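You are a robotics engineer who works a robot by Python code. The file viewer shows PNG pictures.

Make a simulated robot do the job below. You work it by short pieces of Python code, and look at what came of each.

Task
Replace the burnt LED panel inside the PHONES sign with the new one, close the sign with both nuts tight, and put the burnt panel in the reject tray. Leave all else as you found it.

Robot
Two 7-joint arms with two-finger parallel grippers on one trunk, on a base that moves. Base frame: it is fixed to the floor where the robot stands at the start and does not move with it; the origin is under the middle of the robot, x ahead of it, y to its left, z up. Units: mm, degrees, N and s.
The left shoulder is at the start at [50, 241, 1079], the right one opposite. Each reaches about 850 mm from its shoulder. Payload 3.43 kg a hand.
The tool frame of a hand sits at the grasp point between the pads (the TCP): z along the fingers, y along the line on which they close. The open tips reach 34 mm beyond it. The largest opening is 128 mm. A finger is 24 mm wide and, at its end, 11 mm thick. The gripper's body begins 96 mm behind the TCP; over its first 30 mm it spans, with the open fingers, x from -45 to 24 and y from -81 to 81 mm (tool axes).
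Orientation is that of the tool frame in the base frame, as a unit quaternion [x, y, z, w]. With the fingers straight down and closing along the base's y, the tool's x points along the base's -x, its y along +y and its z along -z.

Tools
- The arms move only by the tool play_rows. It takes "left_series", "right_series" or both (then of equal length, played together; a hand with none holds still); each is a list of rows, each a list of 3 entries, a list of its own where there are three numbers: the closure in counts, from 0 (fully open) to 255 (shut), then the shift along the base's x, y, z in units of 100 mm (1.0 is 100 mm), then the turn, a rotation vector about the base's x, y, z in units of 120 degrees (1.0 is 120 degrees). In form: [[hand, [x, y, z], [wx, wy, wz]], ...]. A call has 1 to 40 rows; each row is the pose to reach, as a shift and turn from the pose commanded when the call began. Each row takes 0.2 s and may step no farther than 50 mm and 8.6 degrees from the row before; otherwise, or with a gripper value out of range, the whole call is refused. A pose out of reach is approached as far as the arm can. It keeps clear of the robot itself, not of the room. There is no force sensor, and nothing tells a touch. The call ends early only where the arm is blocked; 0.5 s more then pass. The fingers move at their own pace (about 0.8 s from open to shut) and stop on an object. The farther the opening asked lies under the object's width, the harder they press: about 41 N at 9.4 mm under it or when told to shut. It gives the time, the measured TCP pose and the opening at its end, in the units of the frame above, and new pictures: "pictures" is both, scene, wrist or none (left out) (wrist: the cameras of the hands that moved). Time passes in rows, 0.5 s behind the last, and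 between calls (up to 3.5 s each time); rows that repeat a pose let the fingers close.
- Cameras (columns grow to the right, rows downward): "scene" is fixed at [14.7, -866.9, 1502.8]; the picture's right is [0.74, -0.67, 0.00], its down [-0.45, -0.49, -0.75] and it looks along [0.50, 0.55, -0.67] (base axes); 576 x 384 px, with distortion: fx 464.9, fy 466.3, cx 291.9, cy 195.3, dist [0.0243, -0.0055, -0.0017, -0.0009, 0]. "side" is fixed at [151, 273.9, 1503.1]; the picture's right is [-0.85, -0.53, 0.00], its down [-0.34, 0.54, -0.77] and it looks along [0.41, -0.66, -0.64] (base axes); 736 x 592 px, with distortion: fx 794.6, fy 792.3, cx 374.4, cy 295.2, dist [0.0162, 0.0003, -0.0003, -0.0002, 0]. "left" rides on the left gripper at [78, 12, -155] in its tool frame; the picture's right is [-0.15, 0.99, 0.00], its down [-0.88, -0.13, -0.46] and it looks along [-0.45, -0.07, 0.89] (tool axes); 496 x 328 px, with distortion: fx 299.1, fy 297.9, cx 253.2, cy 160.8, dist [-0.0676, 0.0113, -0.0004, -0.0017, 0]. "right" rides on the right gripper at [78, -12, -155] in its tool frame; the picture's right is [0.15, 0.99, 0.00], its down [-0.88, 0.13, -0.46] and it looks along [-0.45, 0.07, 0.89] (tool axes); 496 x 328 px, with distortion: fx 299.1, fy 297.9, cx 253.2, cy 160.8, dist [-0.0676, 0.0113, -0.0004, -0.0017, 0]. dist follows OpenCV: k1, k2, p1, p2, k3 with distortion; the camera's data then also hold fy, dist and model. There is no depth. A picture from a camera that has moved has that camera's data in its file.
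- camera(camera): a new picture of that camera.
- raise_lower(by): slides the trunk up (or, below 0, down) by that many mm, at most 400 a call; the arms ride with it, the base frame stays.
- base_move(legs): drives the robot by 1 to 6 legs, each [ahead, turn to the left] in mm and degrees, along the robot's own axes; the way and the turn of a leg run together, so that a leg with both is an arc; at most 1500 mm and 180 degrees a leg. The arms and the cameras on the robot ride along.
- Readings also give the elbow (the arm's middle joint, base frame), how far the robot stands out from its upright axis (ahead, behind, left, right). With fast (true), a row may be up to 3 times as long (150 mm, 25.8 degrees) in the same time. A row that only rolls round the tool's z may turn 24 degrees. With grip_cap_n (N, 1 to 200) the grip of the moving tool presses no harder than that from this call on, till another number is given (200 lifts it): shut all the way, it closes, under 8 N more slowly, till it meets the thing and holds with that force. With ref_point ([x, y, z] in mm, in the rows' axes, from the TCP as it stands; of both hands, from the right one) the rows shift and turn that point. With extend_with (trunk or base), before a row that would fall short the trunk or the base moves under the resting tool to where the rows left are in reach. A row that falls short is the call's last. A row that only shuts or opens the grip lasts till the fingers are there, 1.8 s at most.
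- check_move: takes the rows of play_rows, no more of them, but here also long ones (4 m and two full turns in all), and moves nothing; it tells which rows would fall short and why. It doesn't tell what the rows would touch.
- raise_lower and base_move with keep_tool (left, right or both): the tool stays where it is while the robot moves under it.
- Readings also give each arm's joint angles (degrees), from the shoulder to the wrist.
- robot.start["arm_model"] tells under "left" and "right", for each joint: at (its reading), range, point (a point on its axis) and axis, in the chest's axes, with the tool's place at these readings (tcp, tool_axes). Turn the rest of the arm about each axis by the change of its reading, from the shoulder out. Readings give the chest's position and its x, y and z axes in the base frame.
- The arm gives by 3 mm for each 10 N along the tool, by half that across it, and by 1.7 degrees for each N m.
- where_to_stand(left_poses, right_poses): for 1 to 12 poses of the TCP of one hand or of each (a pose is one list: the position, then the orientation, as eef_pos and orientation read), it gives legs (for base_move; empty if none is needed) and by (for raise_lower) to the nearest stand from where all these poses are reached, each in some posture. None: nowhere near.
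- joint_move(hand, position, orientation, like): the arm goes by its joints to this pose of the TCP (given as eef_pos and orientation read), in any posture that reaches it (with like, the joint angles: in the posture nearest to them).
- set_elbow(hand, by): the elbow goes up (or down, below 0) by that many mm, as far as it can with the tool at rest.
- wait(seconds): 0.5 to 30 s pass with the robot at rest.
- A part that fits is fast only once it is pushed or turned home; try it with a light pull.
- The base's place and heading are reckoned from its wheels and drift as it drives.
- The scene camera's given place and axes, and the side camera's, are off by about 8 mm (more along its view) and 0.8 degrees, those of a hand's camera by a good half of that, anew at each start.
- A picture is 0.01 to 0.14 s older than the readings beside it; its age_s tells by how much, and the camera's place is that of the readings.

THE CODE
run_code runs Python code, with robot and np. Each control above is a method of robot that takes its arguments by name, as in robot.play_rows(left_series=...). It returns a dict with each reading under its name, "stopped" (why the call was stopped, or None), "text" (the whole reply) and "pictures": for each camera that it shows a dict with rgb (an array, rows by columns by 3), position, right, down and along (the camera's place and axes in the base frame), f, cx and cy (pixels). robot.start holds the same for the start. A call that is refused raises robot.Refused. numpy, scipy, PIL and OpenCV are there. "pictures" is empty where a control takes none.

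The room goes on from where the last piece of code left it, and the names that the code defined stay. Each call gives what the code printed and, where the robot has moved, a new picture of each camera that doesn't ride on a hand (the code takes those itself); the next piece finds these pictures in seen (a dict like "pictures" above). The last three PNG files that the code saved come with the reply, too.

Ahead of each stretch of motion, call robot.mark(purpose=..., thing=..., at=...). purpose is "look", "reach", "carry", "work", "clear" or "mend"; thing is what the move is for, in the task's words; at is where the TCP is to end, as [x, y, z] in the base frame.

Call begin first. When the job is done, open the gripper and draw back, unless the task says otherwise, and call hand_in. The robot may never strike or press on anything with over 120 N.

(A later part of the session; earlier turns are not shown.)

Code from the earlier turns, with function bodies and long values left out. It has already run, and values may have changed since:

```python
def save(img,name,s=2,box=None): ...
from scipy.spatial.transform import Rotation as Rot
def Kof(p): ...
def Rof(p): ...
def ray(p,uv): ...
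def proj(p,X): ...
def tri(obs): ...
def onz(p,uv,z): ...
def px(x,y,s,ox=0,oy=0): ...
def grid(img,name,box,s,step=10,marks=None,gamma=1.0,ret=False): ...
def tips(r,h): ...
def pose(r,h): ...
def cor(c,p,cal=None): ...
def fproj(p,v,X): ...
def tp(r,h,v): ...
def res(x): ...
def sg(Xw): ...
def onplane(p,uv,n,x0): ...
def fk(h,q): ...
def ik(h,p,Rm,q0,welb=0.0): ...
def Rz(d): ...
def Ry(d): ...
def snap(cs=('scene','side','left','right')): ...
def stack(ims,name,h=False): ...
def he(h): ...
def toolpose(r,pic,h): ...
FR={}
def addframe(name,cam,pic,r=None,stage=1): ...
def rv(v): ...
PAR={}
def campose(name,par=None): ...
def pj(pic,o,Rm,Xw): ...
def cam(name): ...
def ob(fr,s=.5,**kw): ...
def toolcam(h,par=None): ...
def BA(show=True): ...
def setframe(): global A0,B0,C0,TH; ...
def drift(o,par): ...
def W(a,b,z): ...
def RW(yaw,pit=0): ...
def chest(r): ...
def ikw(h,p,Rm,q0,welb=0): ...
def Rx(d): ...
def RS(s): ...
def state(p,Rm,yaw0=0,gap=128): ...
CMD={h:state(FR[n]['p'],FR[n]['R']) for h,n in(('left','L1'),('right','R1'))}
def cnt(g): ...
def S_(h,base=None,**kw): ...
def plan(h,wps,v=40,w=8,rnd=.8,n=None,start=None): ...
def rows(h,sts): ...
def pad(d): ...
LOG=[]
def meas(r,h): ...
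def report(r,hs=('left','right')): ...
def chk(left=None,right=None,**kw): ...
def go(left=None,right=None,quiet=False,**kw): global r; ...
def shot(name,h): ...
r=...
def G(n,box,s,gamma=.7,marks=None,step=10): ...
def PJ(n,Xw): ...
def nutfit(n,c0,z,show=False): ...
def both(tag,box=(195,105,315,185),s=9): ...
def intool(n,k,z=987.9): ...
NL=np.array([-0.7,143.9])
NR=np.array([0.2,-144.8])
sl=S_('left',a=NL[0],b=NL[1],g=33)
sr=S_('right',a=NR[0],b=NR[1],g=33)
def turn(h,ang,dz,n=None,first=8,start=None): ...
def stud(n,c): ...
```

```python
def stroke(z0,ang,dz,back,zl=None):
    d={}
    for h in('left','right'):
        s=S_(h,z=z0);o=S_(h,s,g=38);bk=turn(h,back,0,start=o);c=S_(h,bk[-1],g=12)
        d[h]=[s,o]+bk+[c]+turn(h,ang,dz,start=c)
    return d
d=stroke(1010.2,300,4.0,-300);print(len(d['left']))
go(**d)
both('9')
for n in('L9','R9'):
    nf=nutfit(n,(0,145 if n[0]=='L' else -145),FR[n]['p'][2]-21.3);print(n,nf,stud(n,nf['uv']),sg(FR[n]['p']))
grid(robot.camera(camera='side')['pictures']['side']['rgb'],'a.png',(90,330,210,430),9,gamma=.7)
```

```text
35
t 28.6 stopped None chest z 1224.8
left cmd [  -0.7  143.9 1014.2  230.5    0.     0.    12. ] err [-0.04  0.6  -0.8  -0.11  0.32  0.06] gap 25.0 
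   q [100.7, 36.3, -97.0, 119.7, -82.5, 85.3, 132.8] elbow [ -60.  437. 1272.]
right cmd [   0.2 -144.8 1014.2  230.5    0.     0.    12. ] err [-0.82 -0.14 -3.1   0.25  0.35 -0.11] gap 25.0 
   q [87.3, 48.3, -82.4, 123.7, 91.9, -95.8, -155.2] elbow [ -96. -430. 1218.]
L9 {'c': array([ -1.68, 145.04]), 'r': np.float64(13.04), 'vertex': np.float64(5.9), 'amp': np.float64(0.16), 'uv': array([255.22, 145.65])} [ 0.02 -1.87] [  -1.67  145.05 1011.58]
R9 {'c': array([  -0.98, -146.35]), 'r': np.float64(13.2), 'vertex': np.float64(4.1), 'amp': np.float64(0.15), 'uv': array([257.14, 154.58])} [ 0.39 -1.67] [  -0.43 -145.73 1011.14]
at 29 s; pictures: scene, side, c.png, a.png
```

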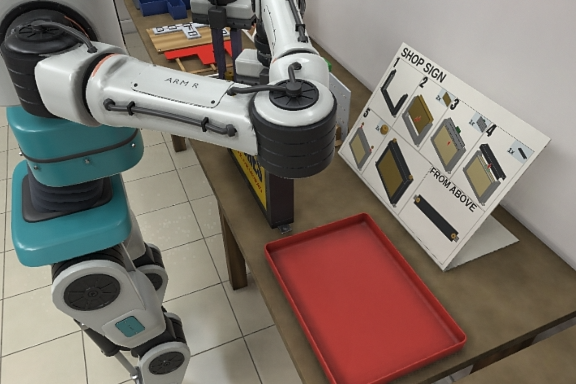

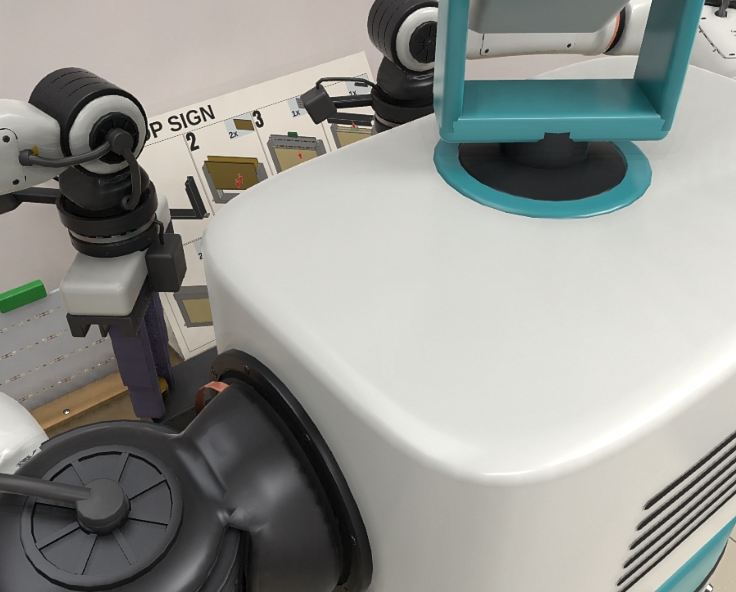

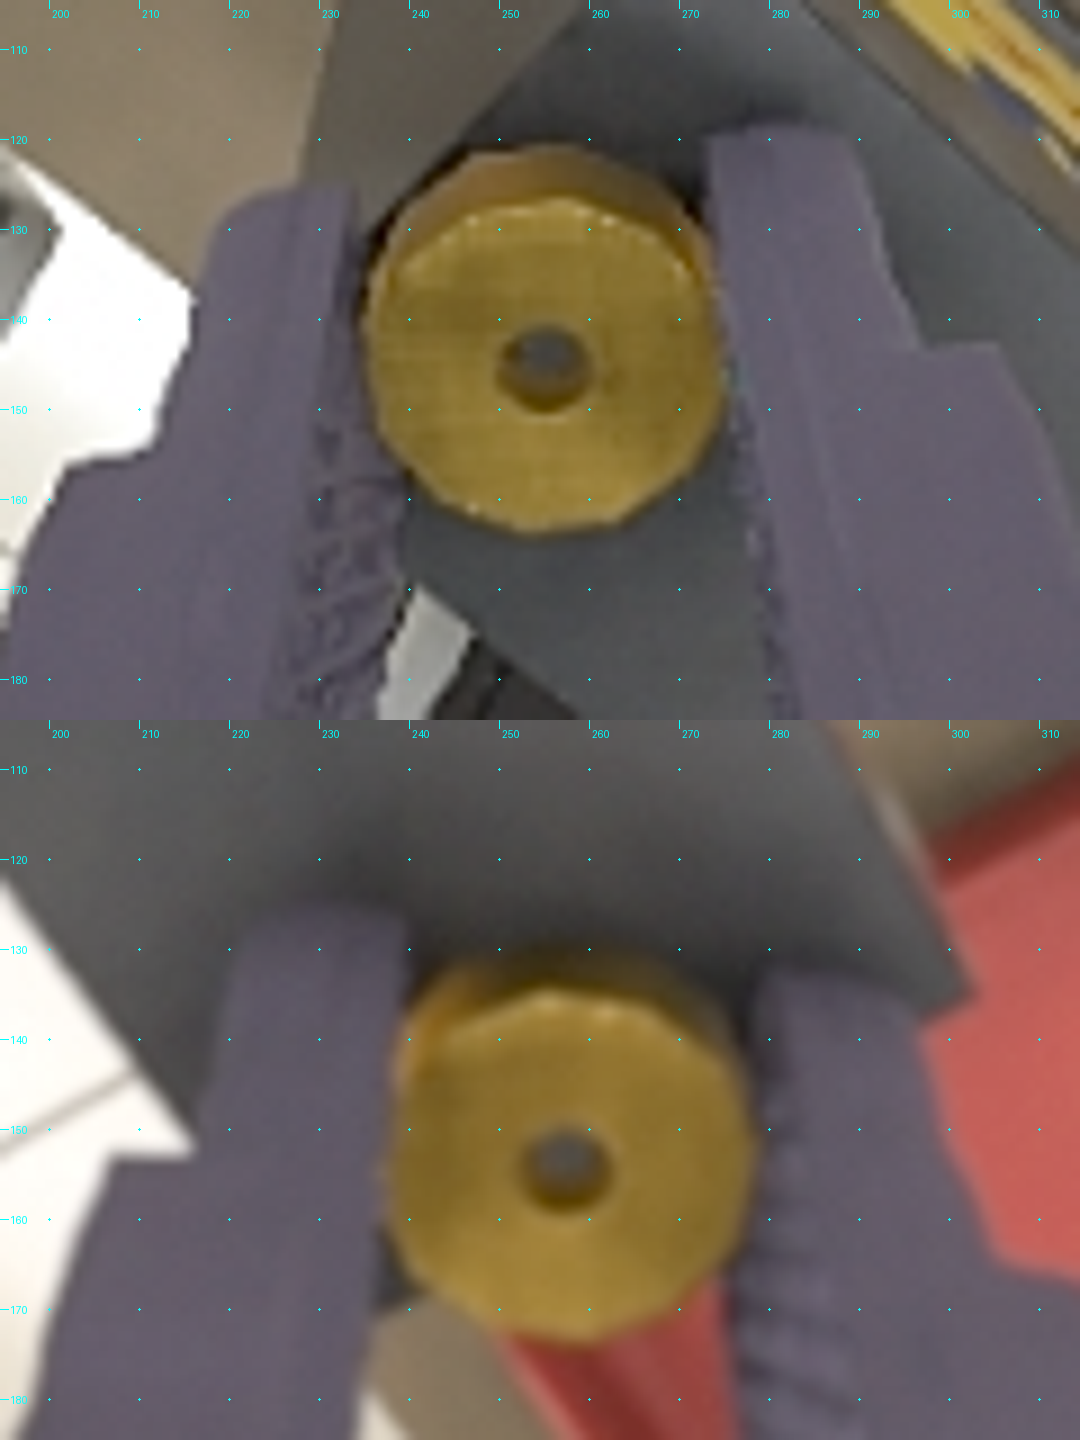

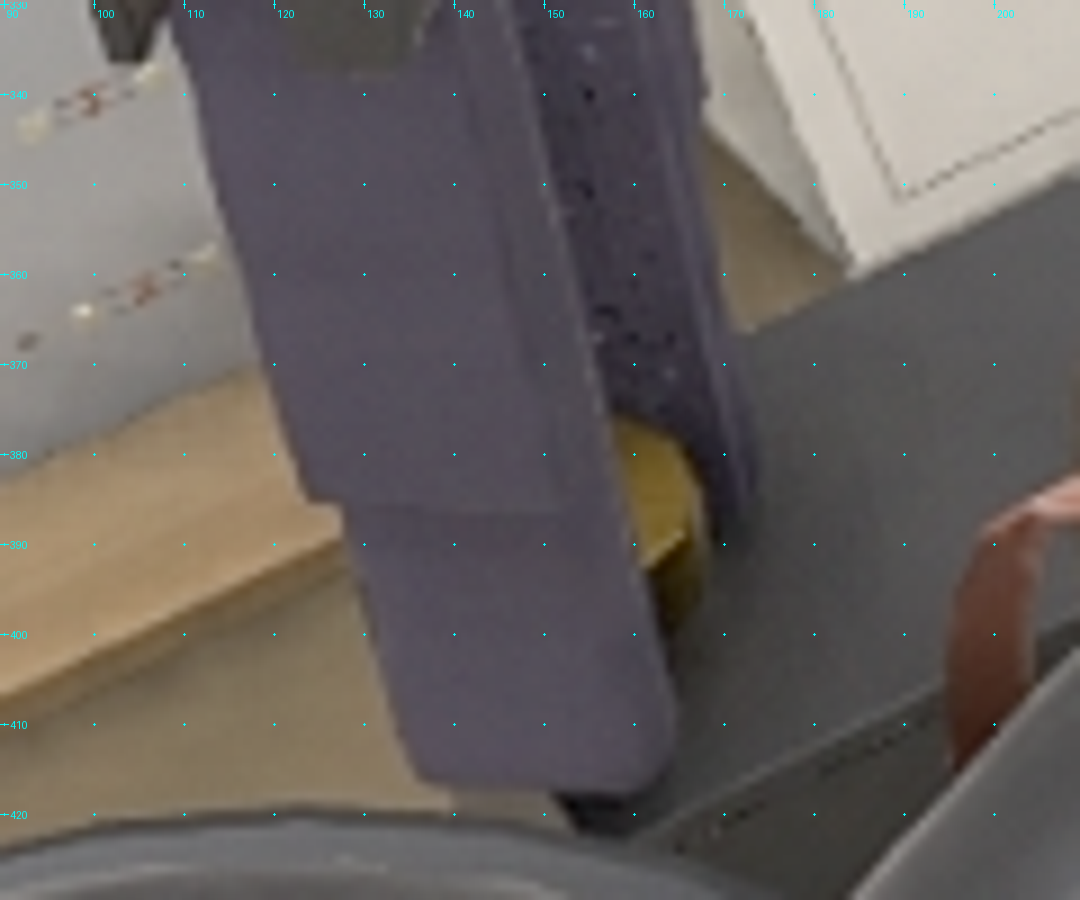

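```python
def turn(h,ang,dz,n=None,start=None):
    s0=CMD[h] if start is None else start
    n=n or int(np.ceil(abs(ang)/23.6))+1
    w=np.ones(n);w[0]=.45;w[-1]=.55;f=np.cumsum(w)/w.sum()
    return [S_(h,s0,dyaw=ang*x,dz=dz*x) for x in f]
def stroke(z0,dz,y0,y1,g=12):
    d={}
    nb=max(int(np.ceil(abs(y0[h]-CMD[h][3])/23.6))+1 for h in y0);nf=max(int(np.ceil(abs(y1[h]-y0[h])/23.6))+1 for h in y0)
    for h in y0:
        s=S_(h,z=z0);o=S_(h,s,g=38);bk=turn(h,y0[h]-s[3],0,nb,start=o);c=S_(h,bk[-1],g=g)
        d[h]=[s,o]+bk+[c]+turn(h,y1[h]-y0[h],dz,nf,start=c)
    return d
TURNS={'left':600,'right':600}
def after(tag):
    both(tag)
    for n in('L'+tag,'R'+tag):
        nf=nutfit(n,(0,145 if n[0]=='L' else -145),FR[n]['p'][2]-21.3);print(n,nf,stud(n,nf['uv']),sg(FR[n]['p']))
    grid(robot.camera(camera='side')['pictures']['side']['rgb'],'a.png',(90,330,210,430),6,gamma=.7)
d=stroke(1010.8,5.0,dict(left=-69.5,right=-69.5),dict(left=260.5,right=242));print(len(d['left']))
go(**d);TURNS['left']+=330;TURNS['right']+=311.5
after('10')
```

```text
32
t 37.2 stopped None chest z 1229.6
left cmd [  -0.7  143.9 1015.8  260.5    0.     0.    12. ] err [ 0.58 -0.24 -1.5  -0.09  0.18  0.15] gap 25.0 
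   q [103.2, 35.9, -100.5, 119.9, -81.8, 82.6, 162.8] elbow [ -61.  437. 1287.]
right cmd [   0.2 -144.8 1015.8  242.     0.     0.    12. ] err [-0.37 -1.36 -5.2   0.1   0.35 -0.3 ] gap 25.0 
   q [86.3, 48.0, -82.2, 123.8, 91.0, -95.9, -166.4] elbow [ -93. -431. 1220.]
L10 {'c': array([ -1.53, 144.53]), 'r': np.float64(12.87), 'vertex': np.float64(5.8), 'amp': np.float64(0.16), 'uv': array([254.96, 145.19])} [ 0.29 -1.88] [  -1.49  144.05 1013.38]
code21:9: RuntimeWarning: invalid value encountered in divide
  return np.array([(wv*xx).sum(),(wv*yy).sum()])/wv.sum()-c
R10 {'c': array([  -0.28, -147.04]), 'r': np.float64(13.14), 'vertex': np.float64(16.0), 'amp': np.float64(0.16), 'uv': array([257.06, 154.63])} [nan nan] [   0.22 -146.23 1011.33]
at 37 s; pictures: scene, side, c.png, a.png
```

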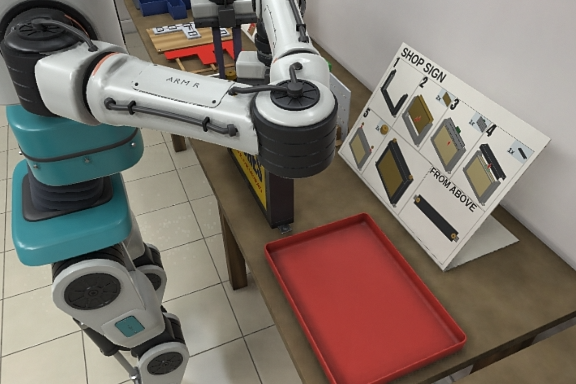

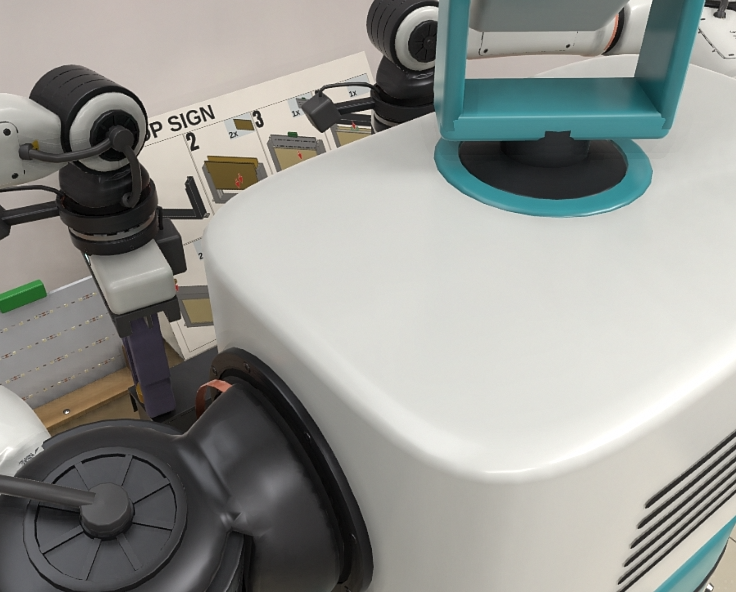

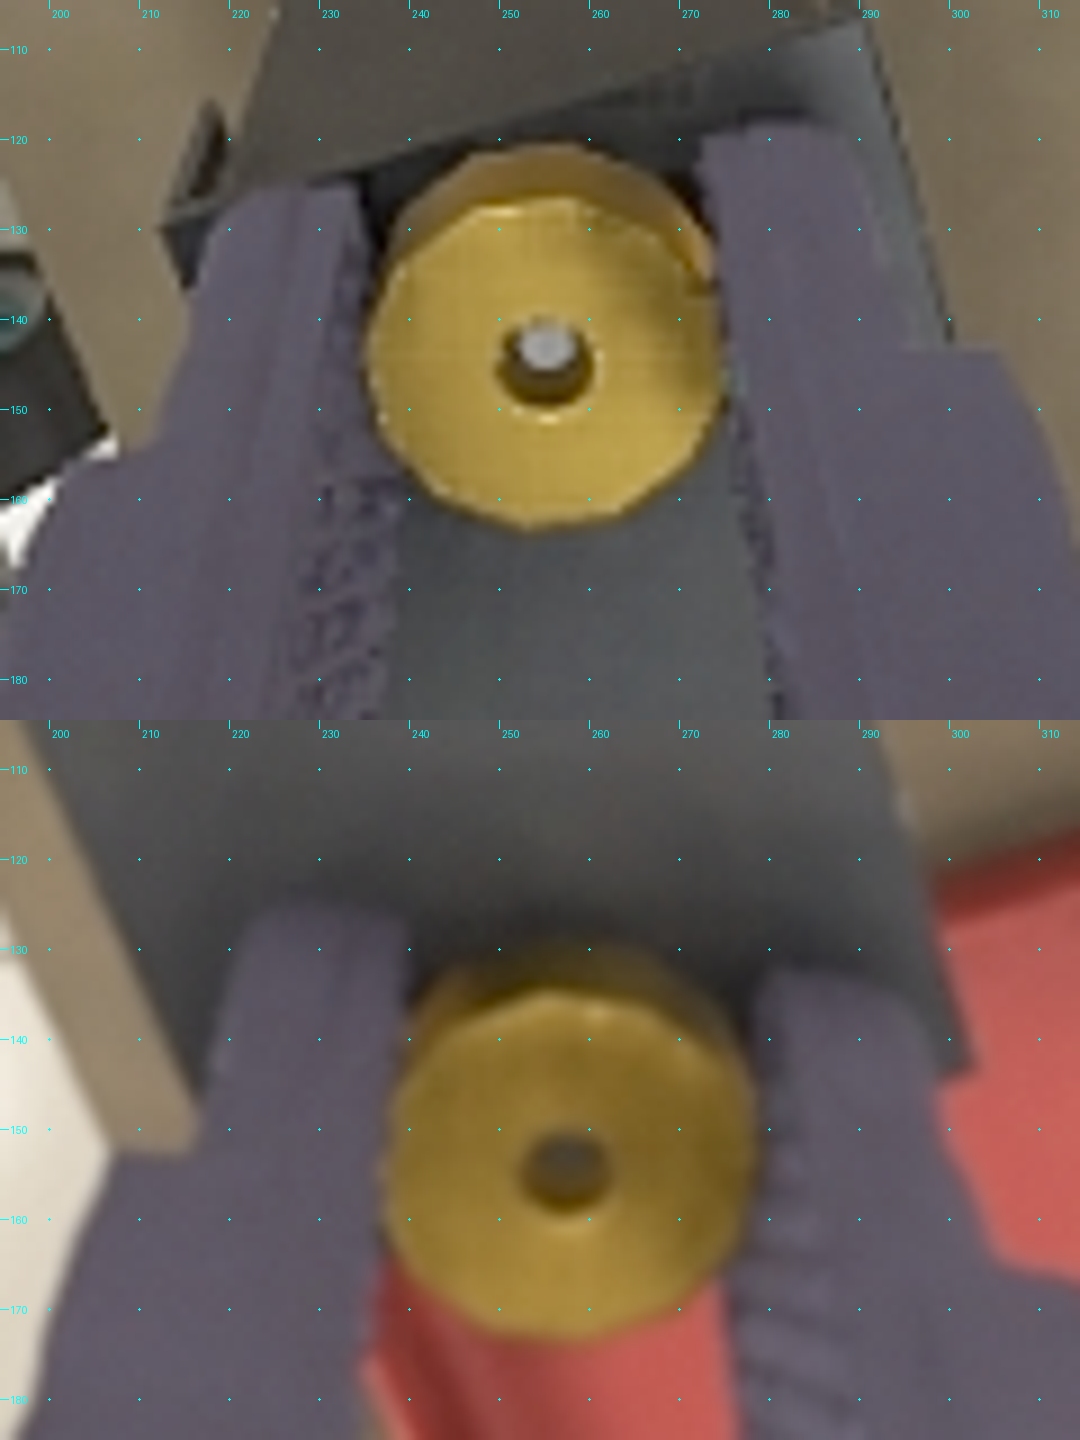

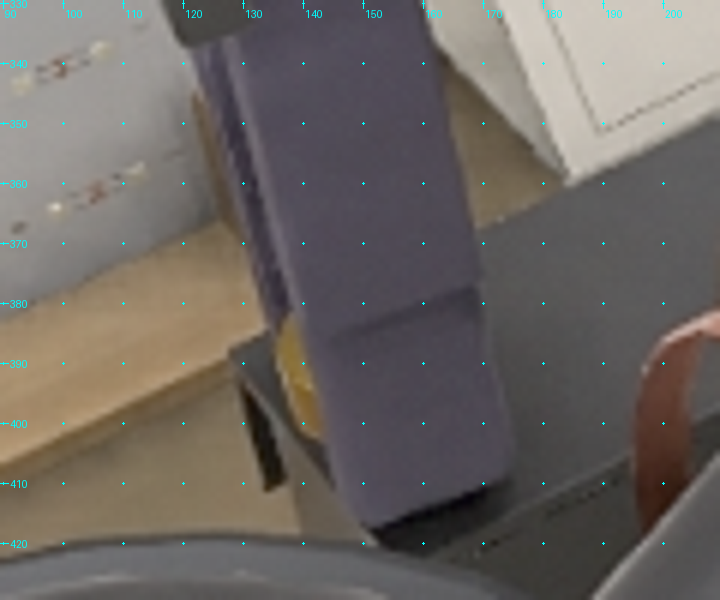

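```python
d=stroke(1011.2,5.0,dict(left=-69.5,right=-88),dict(left=260.5,right=242));print(len(d['left']))
go(**d);TURNS['left']+=330;TURNS['right']+=330
after('11')
```

```text
33
t 45.4 stopped None chest z 1229.4
left cmd [  -0.7  143.9 1016.2  260.5    0.     0.    12. ] err [ 0.58  0.08 -2.1  -0.09  0.07 -0.09] gap 25.0 
   q [103.3, 36.1, -100.5, 120.1, -81.8, 82.3, 162.7] elbow [ -61.  440. 1288.]
right cmd [   0.2 -144.8 1016.2  242.     0.     0.    12. ] err [ 0.47 -1.05 -3.7   0.1   0.35 -0.3 ] gap 25.0 
   q [86.5, 48.0, -82.1, 123.8, 91.2, -96.1, -166.4] elbow [ -91. -428. 1217.]
L11 {'c': array([ -1.07, 144.56]), 'r': np.float64(12.9), 'vertex': np.float64(5.8), 'amp': np.float64(0.15), 'uv': array([254.93, 144.96])} [ 0.17 -2.22] [  -1.12  144.01 1013.47]
R11 {'c': array([   0.47, -146.38]), 'r': np.float64(13.05), 'vertex': np.float64(14.5), 'amp': np.float64(0.09), 'uv': array([257.28, 153.67])} [nan nan] [   0.59 -146.18 1012.58]
at 45 s; pictures: scene, side, c.png, a.png
```

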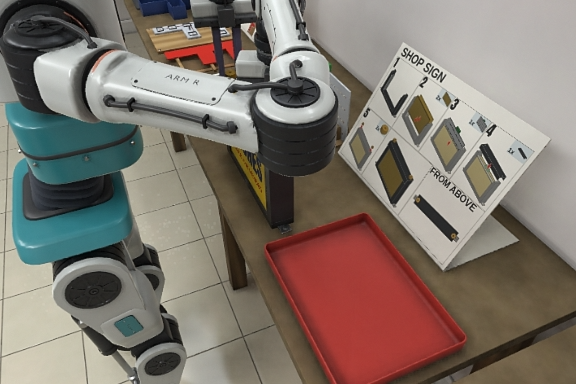

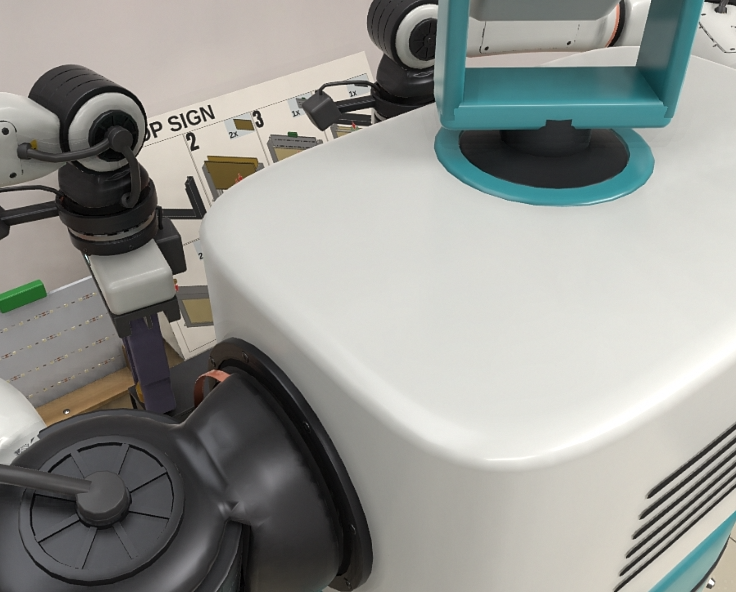

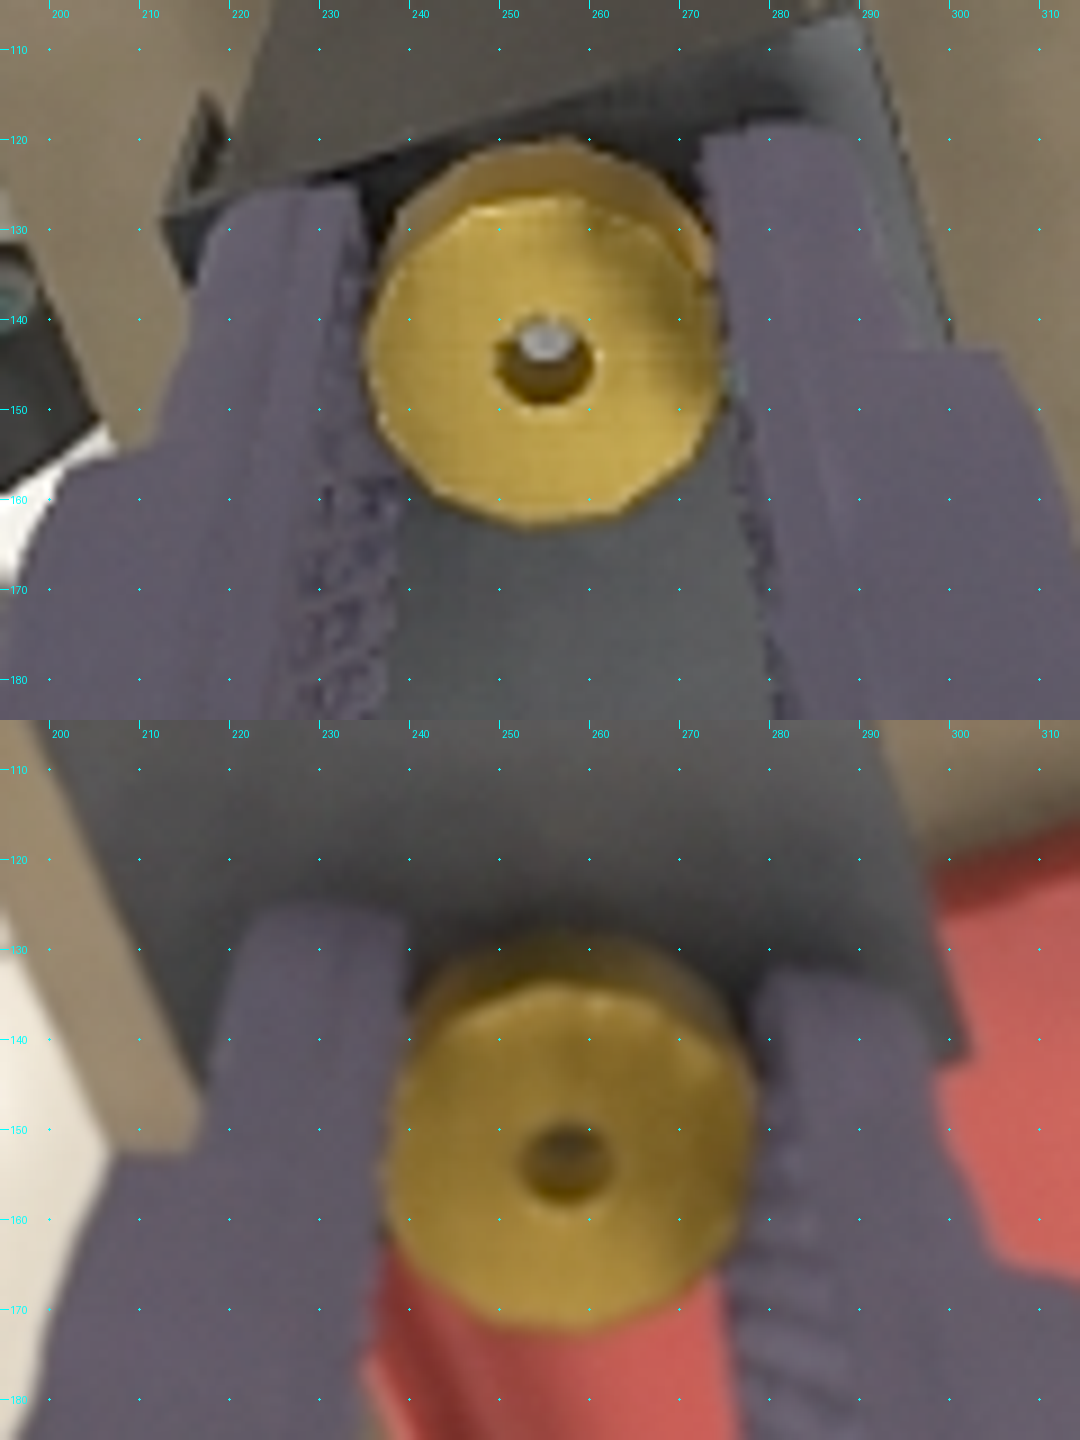

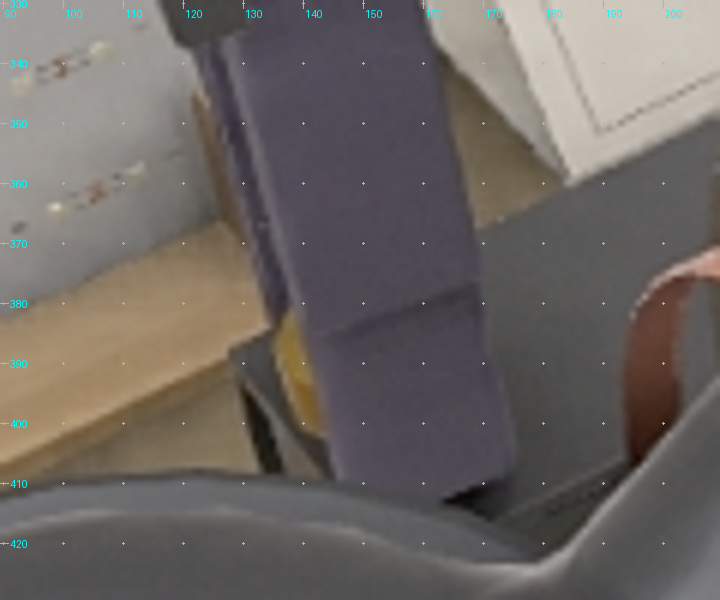

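```python
for c,x in LOG[-7:]: print(x['time'],sg(x['chest position']),np.round(Rot.from_matrix(Rz(-TH)@np.array(x['chest axes']).T).as_euler('xyz',degrees=True),2),x['trunk travel left (down, up)'],x['robot x, y, heading'])
stack([G('L11',(0,0,496,260),3),G('L10',(0,0,496,260),3)],'a.png')
```

```text
15.2 [-364.84   29.51 1220.  ] [-0.01 -0.01  0.16] [-390.0, 11.0] [195.5, -34.5, -19.2]
17.4 [-366.22   29.22 1224.  ] [-0.05 -0.    0.17] [-390.0, 11.0] [195.5, -34.5, -19.2]
19.6 [-366.     30.37 1221.7 ] [-0.03 -0.02  0.16] [-396.0, 5.0] [195.5, -34.5, -19.2]
20.2 [-364.29   30.35 1222.6 ] [-0.02  0.06  0.16] [-396.0, 5.0] [196.8, -37.4, -19.8]
28.6 [-364.11   30.73 1224.8 ] [-0.02  0.02  0.16] [-396.0, 5.0] [196.7, -37.4, -19.8]
37.2 [-364.98   29.03 1229.6 ] [0.01 0.09 0.16] [-396.0, 5.0] [196.7, -37.4, -19.8]
45.4 [-365.52   29.05 1229.4 ] [0.01 0.05 0.15] [-402.0, -1.0] [196.7, -37.5, -19.9]
at 45 s; pictures: a.png
```

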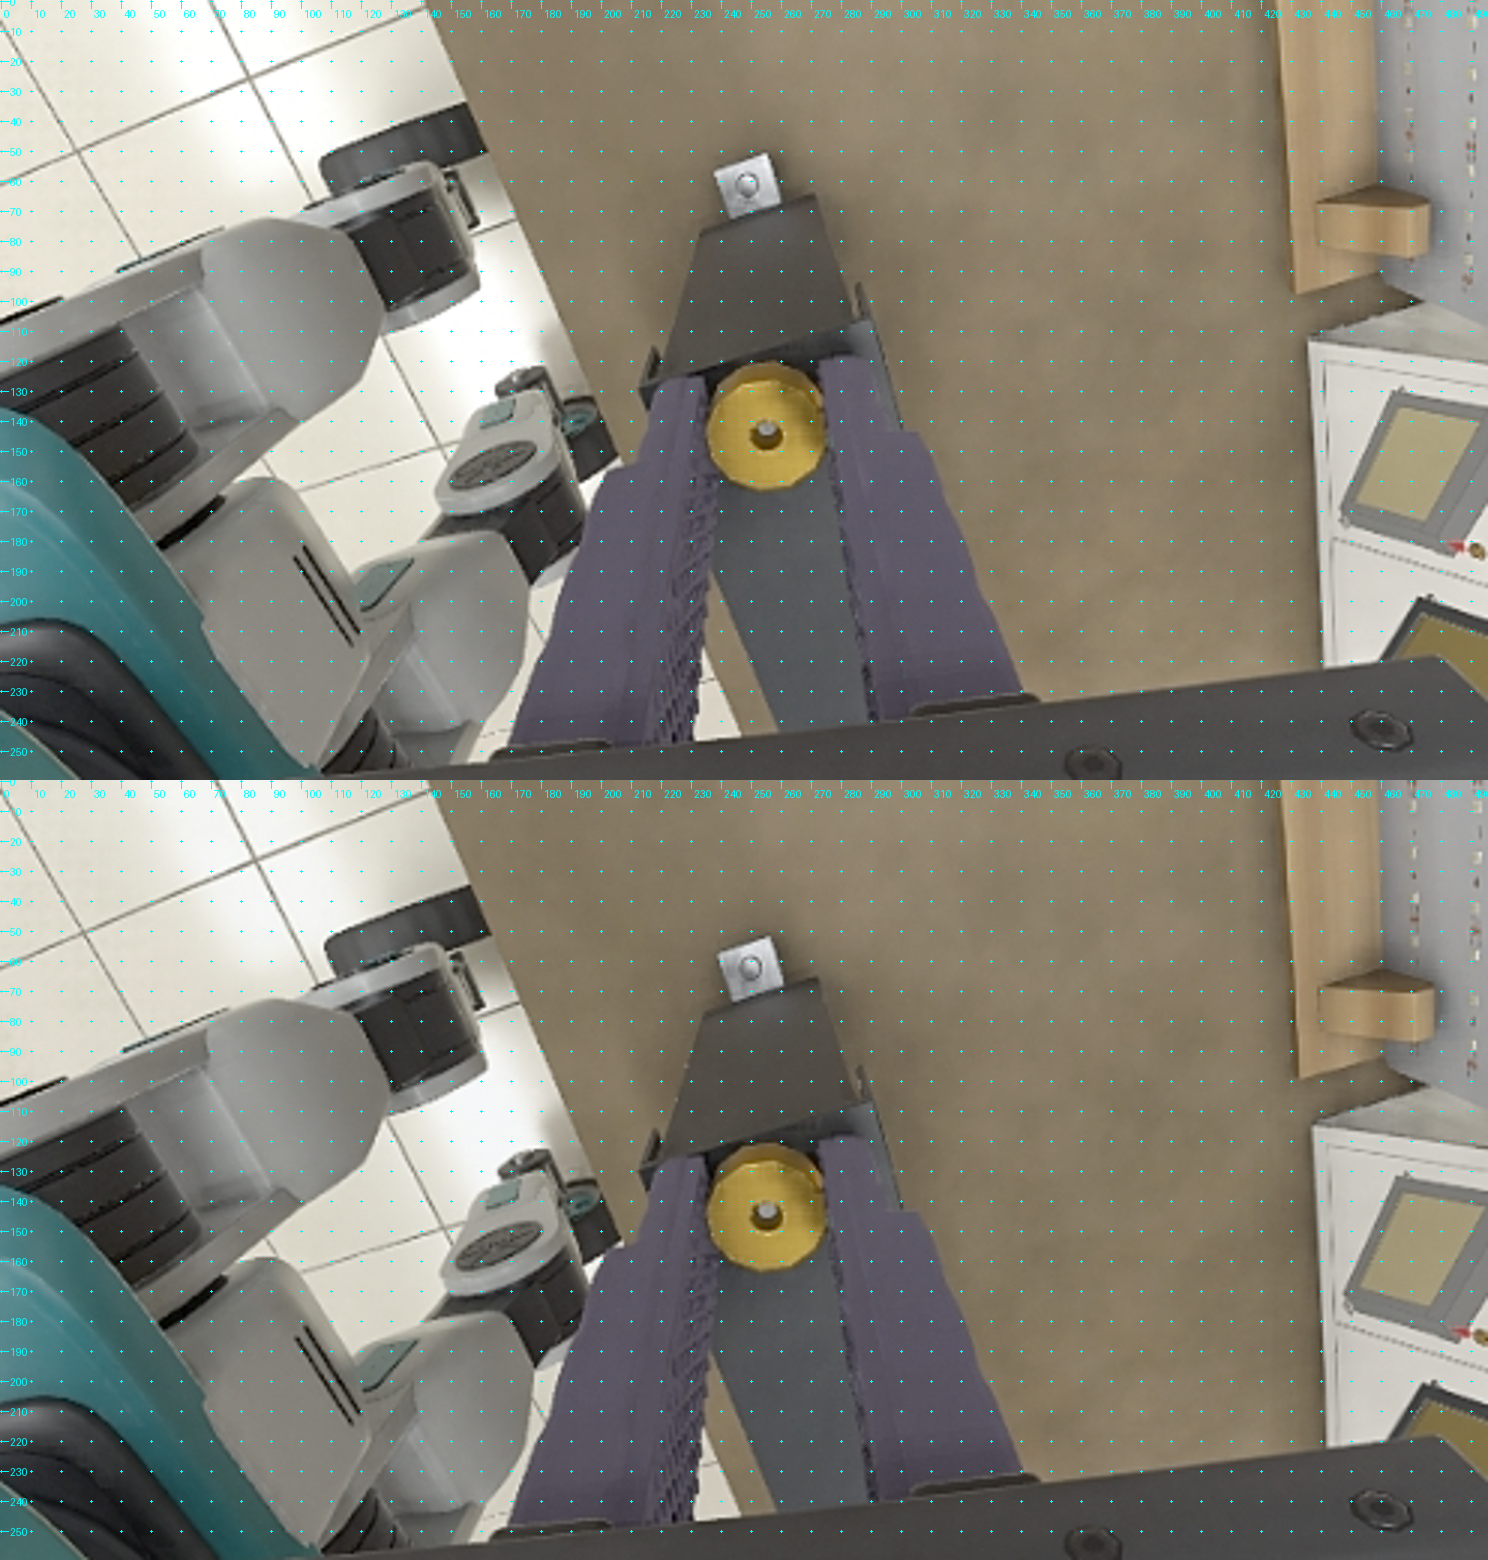

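```python
def after(tag):
    both(tag,(200,105,310,175),7)
    for n in('L'+tag,'R'+tag):
        nf=nutfit(n,(0,145 if n[0]=='L' else -145),FR[n]['p'][2]-21.3);print(n,nf['c'],nf['uv'],nf['vertex'],'tool',sg(FR[n]['p']))
    print(TURNS)
def unscrew(z0,tag,dz=5.5):
    d=stroke(z0,dz,dict(left=-69.5,right=-88),dict(left=260.5,right=242))
    go(**d);TURNS['left']+=330;TURNS['right']+=330
    after(tag)
unscrew(1012.0,'12')
```

```text
t 54.1 stopped None chest z 1233.2
left cmd [  -0.7  143.9 1017.5  260.5    0.     0.    12. ] err [ 0.29  0.29  0.   -0.09 -0.1  -0.23] gap 25.0 
   q [104.4, 35.9, -101.4, 120.0, -81.3, 81.6, 162.6] elbow [ -62.  438. 1296.]
right cmd [   0.2 -144.8 1017.5  242.     0.     0.    12. ] err [ 0.15  0.43  1.1  -0.01  0.16  0.01] gap 25.0 
   q [85.5, 48.0, -80.3, 123.5, 91.2, -97.0, -166.6] elbow [ -94. -427. 1218.]
L12 [ -1.19 145.61] [254.8  144.51] 5.6 tool [  -1.31  144.78 1017.48]
R12 [   0.53 -145.84] [257.12 154.2 ] 13.6 tool [   0.84 -145.42 1018.7 ]
{'left': 1590, 'right': 1571.5}
at 54 s; pictures: scene, side, c.png
```

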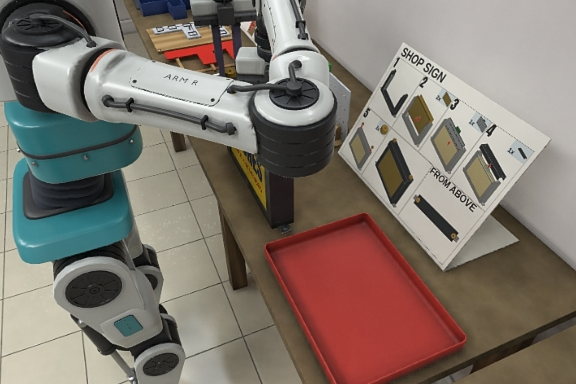

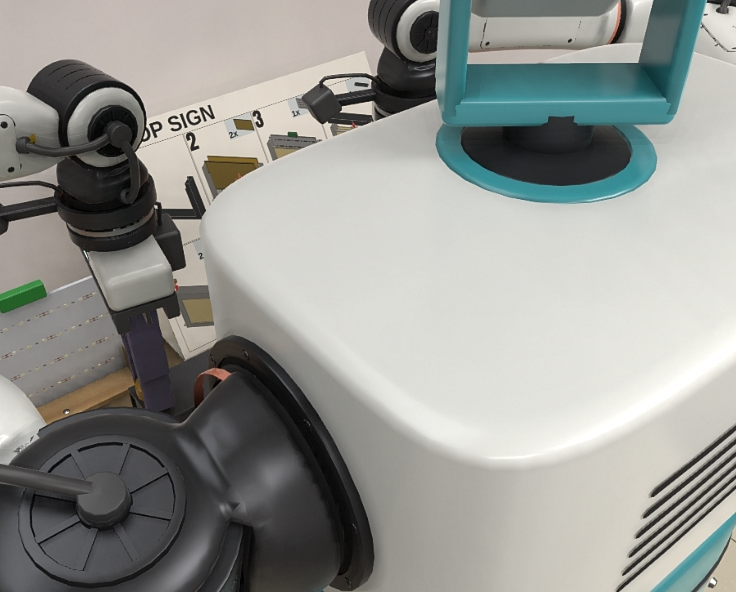

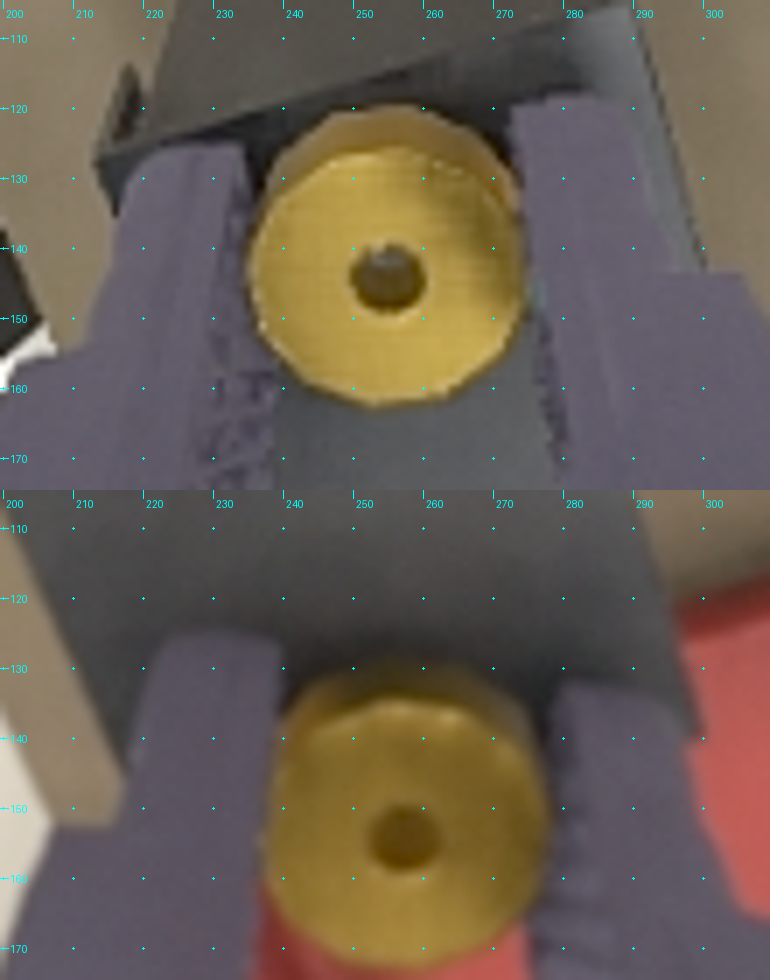

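```python
keys_=['covBL','covFL','covBR','covFR','footL','footR','botFL','botFR','cardBL','cardBR','scr','panTR','panTL','tabFL','tabFR']
def M(n):
    o,Rm=campose(n);Xs=np.array([PAR[k] for k in keys_]);Xs=Xs[((Xs-o)@Rm[:,2])/np.linalg.norm(Xs-o,axis=1)>.6];return np.atleast_2d(PJ(n,Xs))
stack([G('L12',(195,40,315,140),8,marks=M('L12')),G('R6',(195,40,315,140),8,marks=M('R6'))],'a.png')
stack([G('L6',(0,0,496,250),3,marks=M('L6')),G('R12',(0,0,496,250),3,marks=M('R12'))],'b.png')
stack([G('L4',(195,40,315,140),8,marks=M('L4')),G('L12',(400,80,496,140),8,marks=M('L12'))],'c.png')
```

```text
at 54 s; pictures: a.png, b.png, c.png
```

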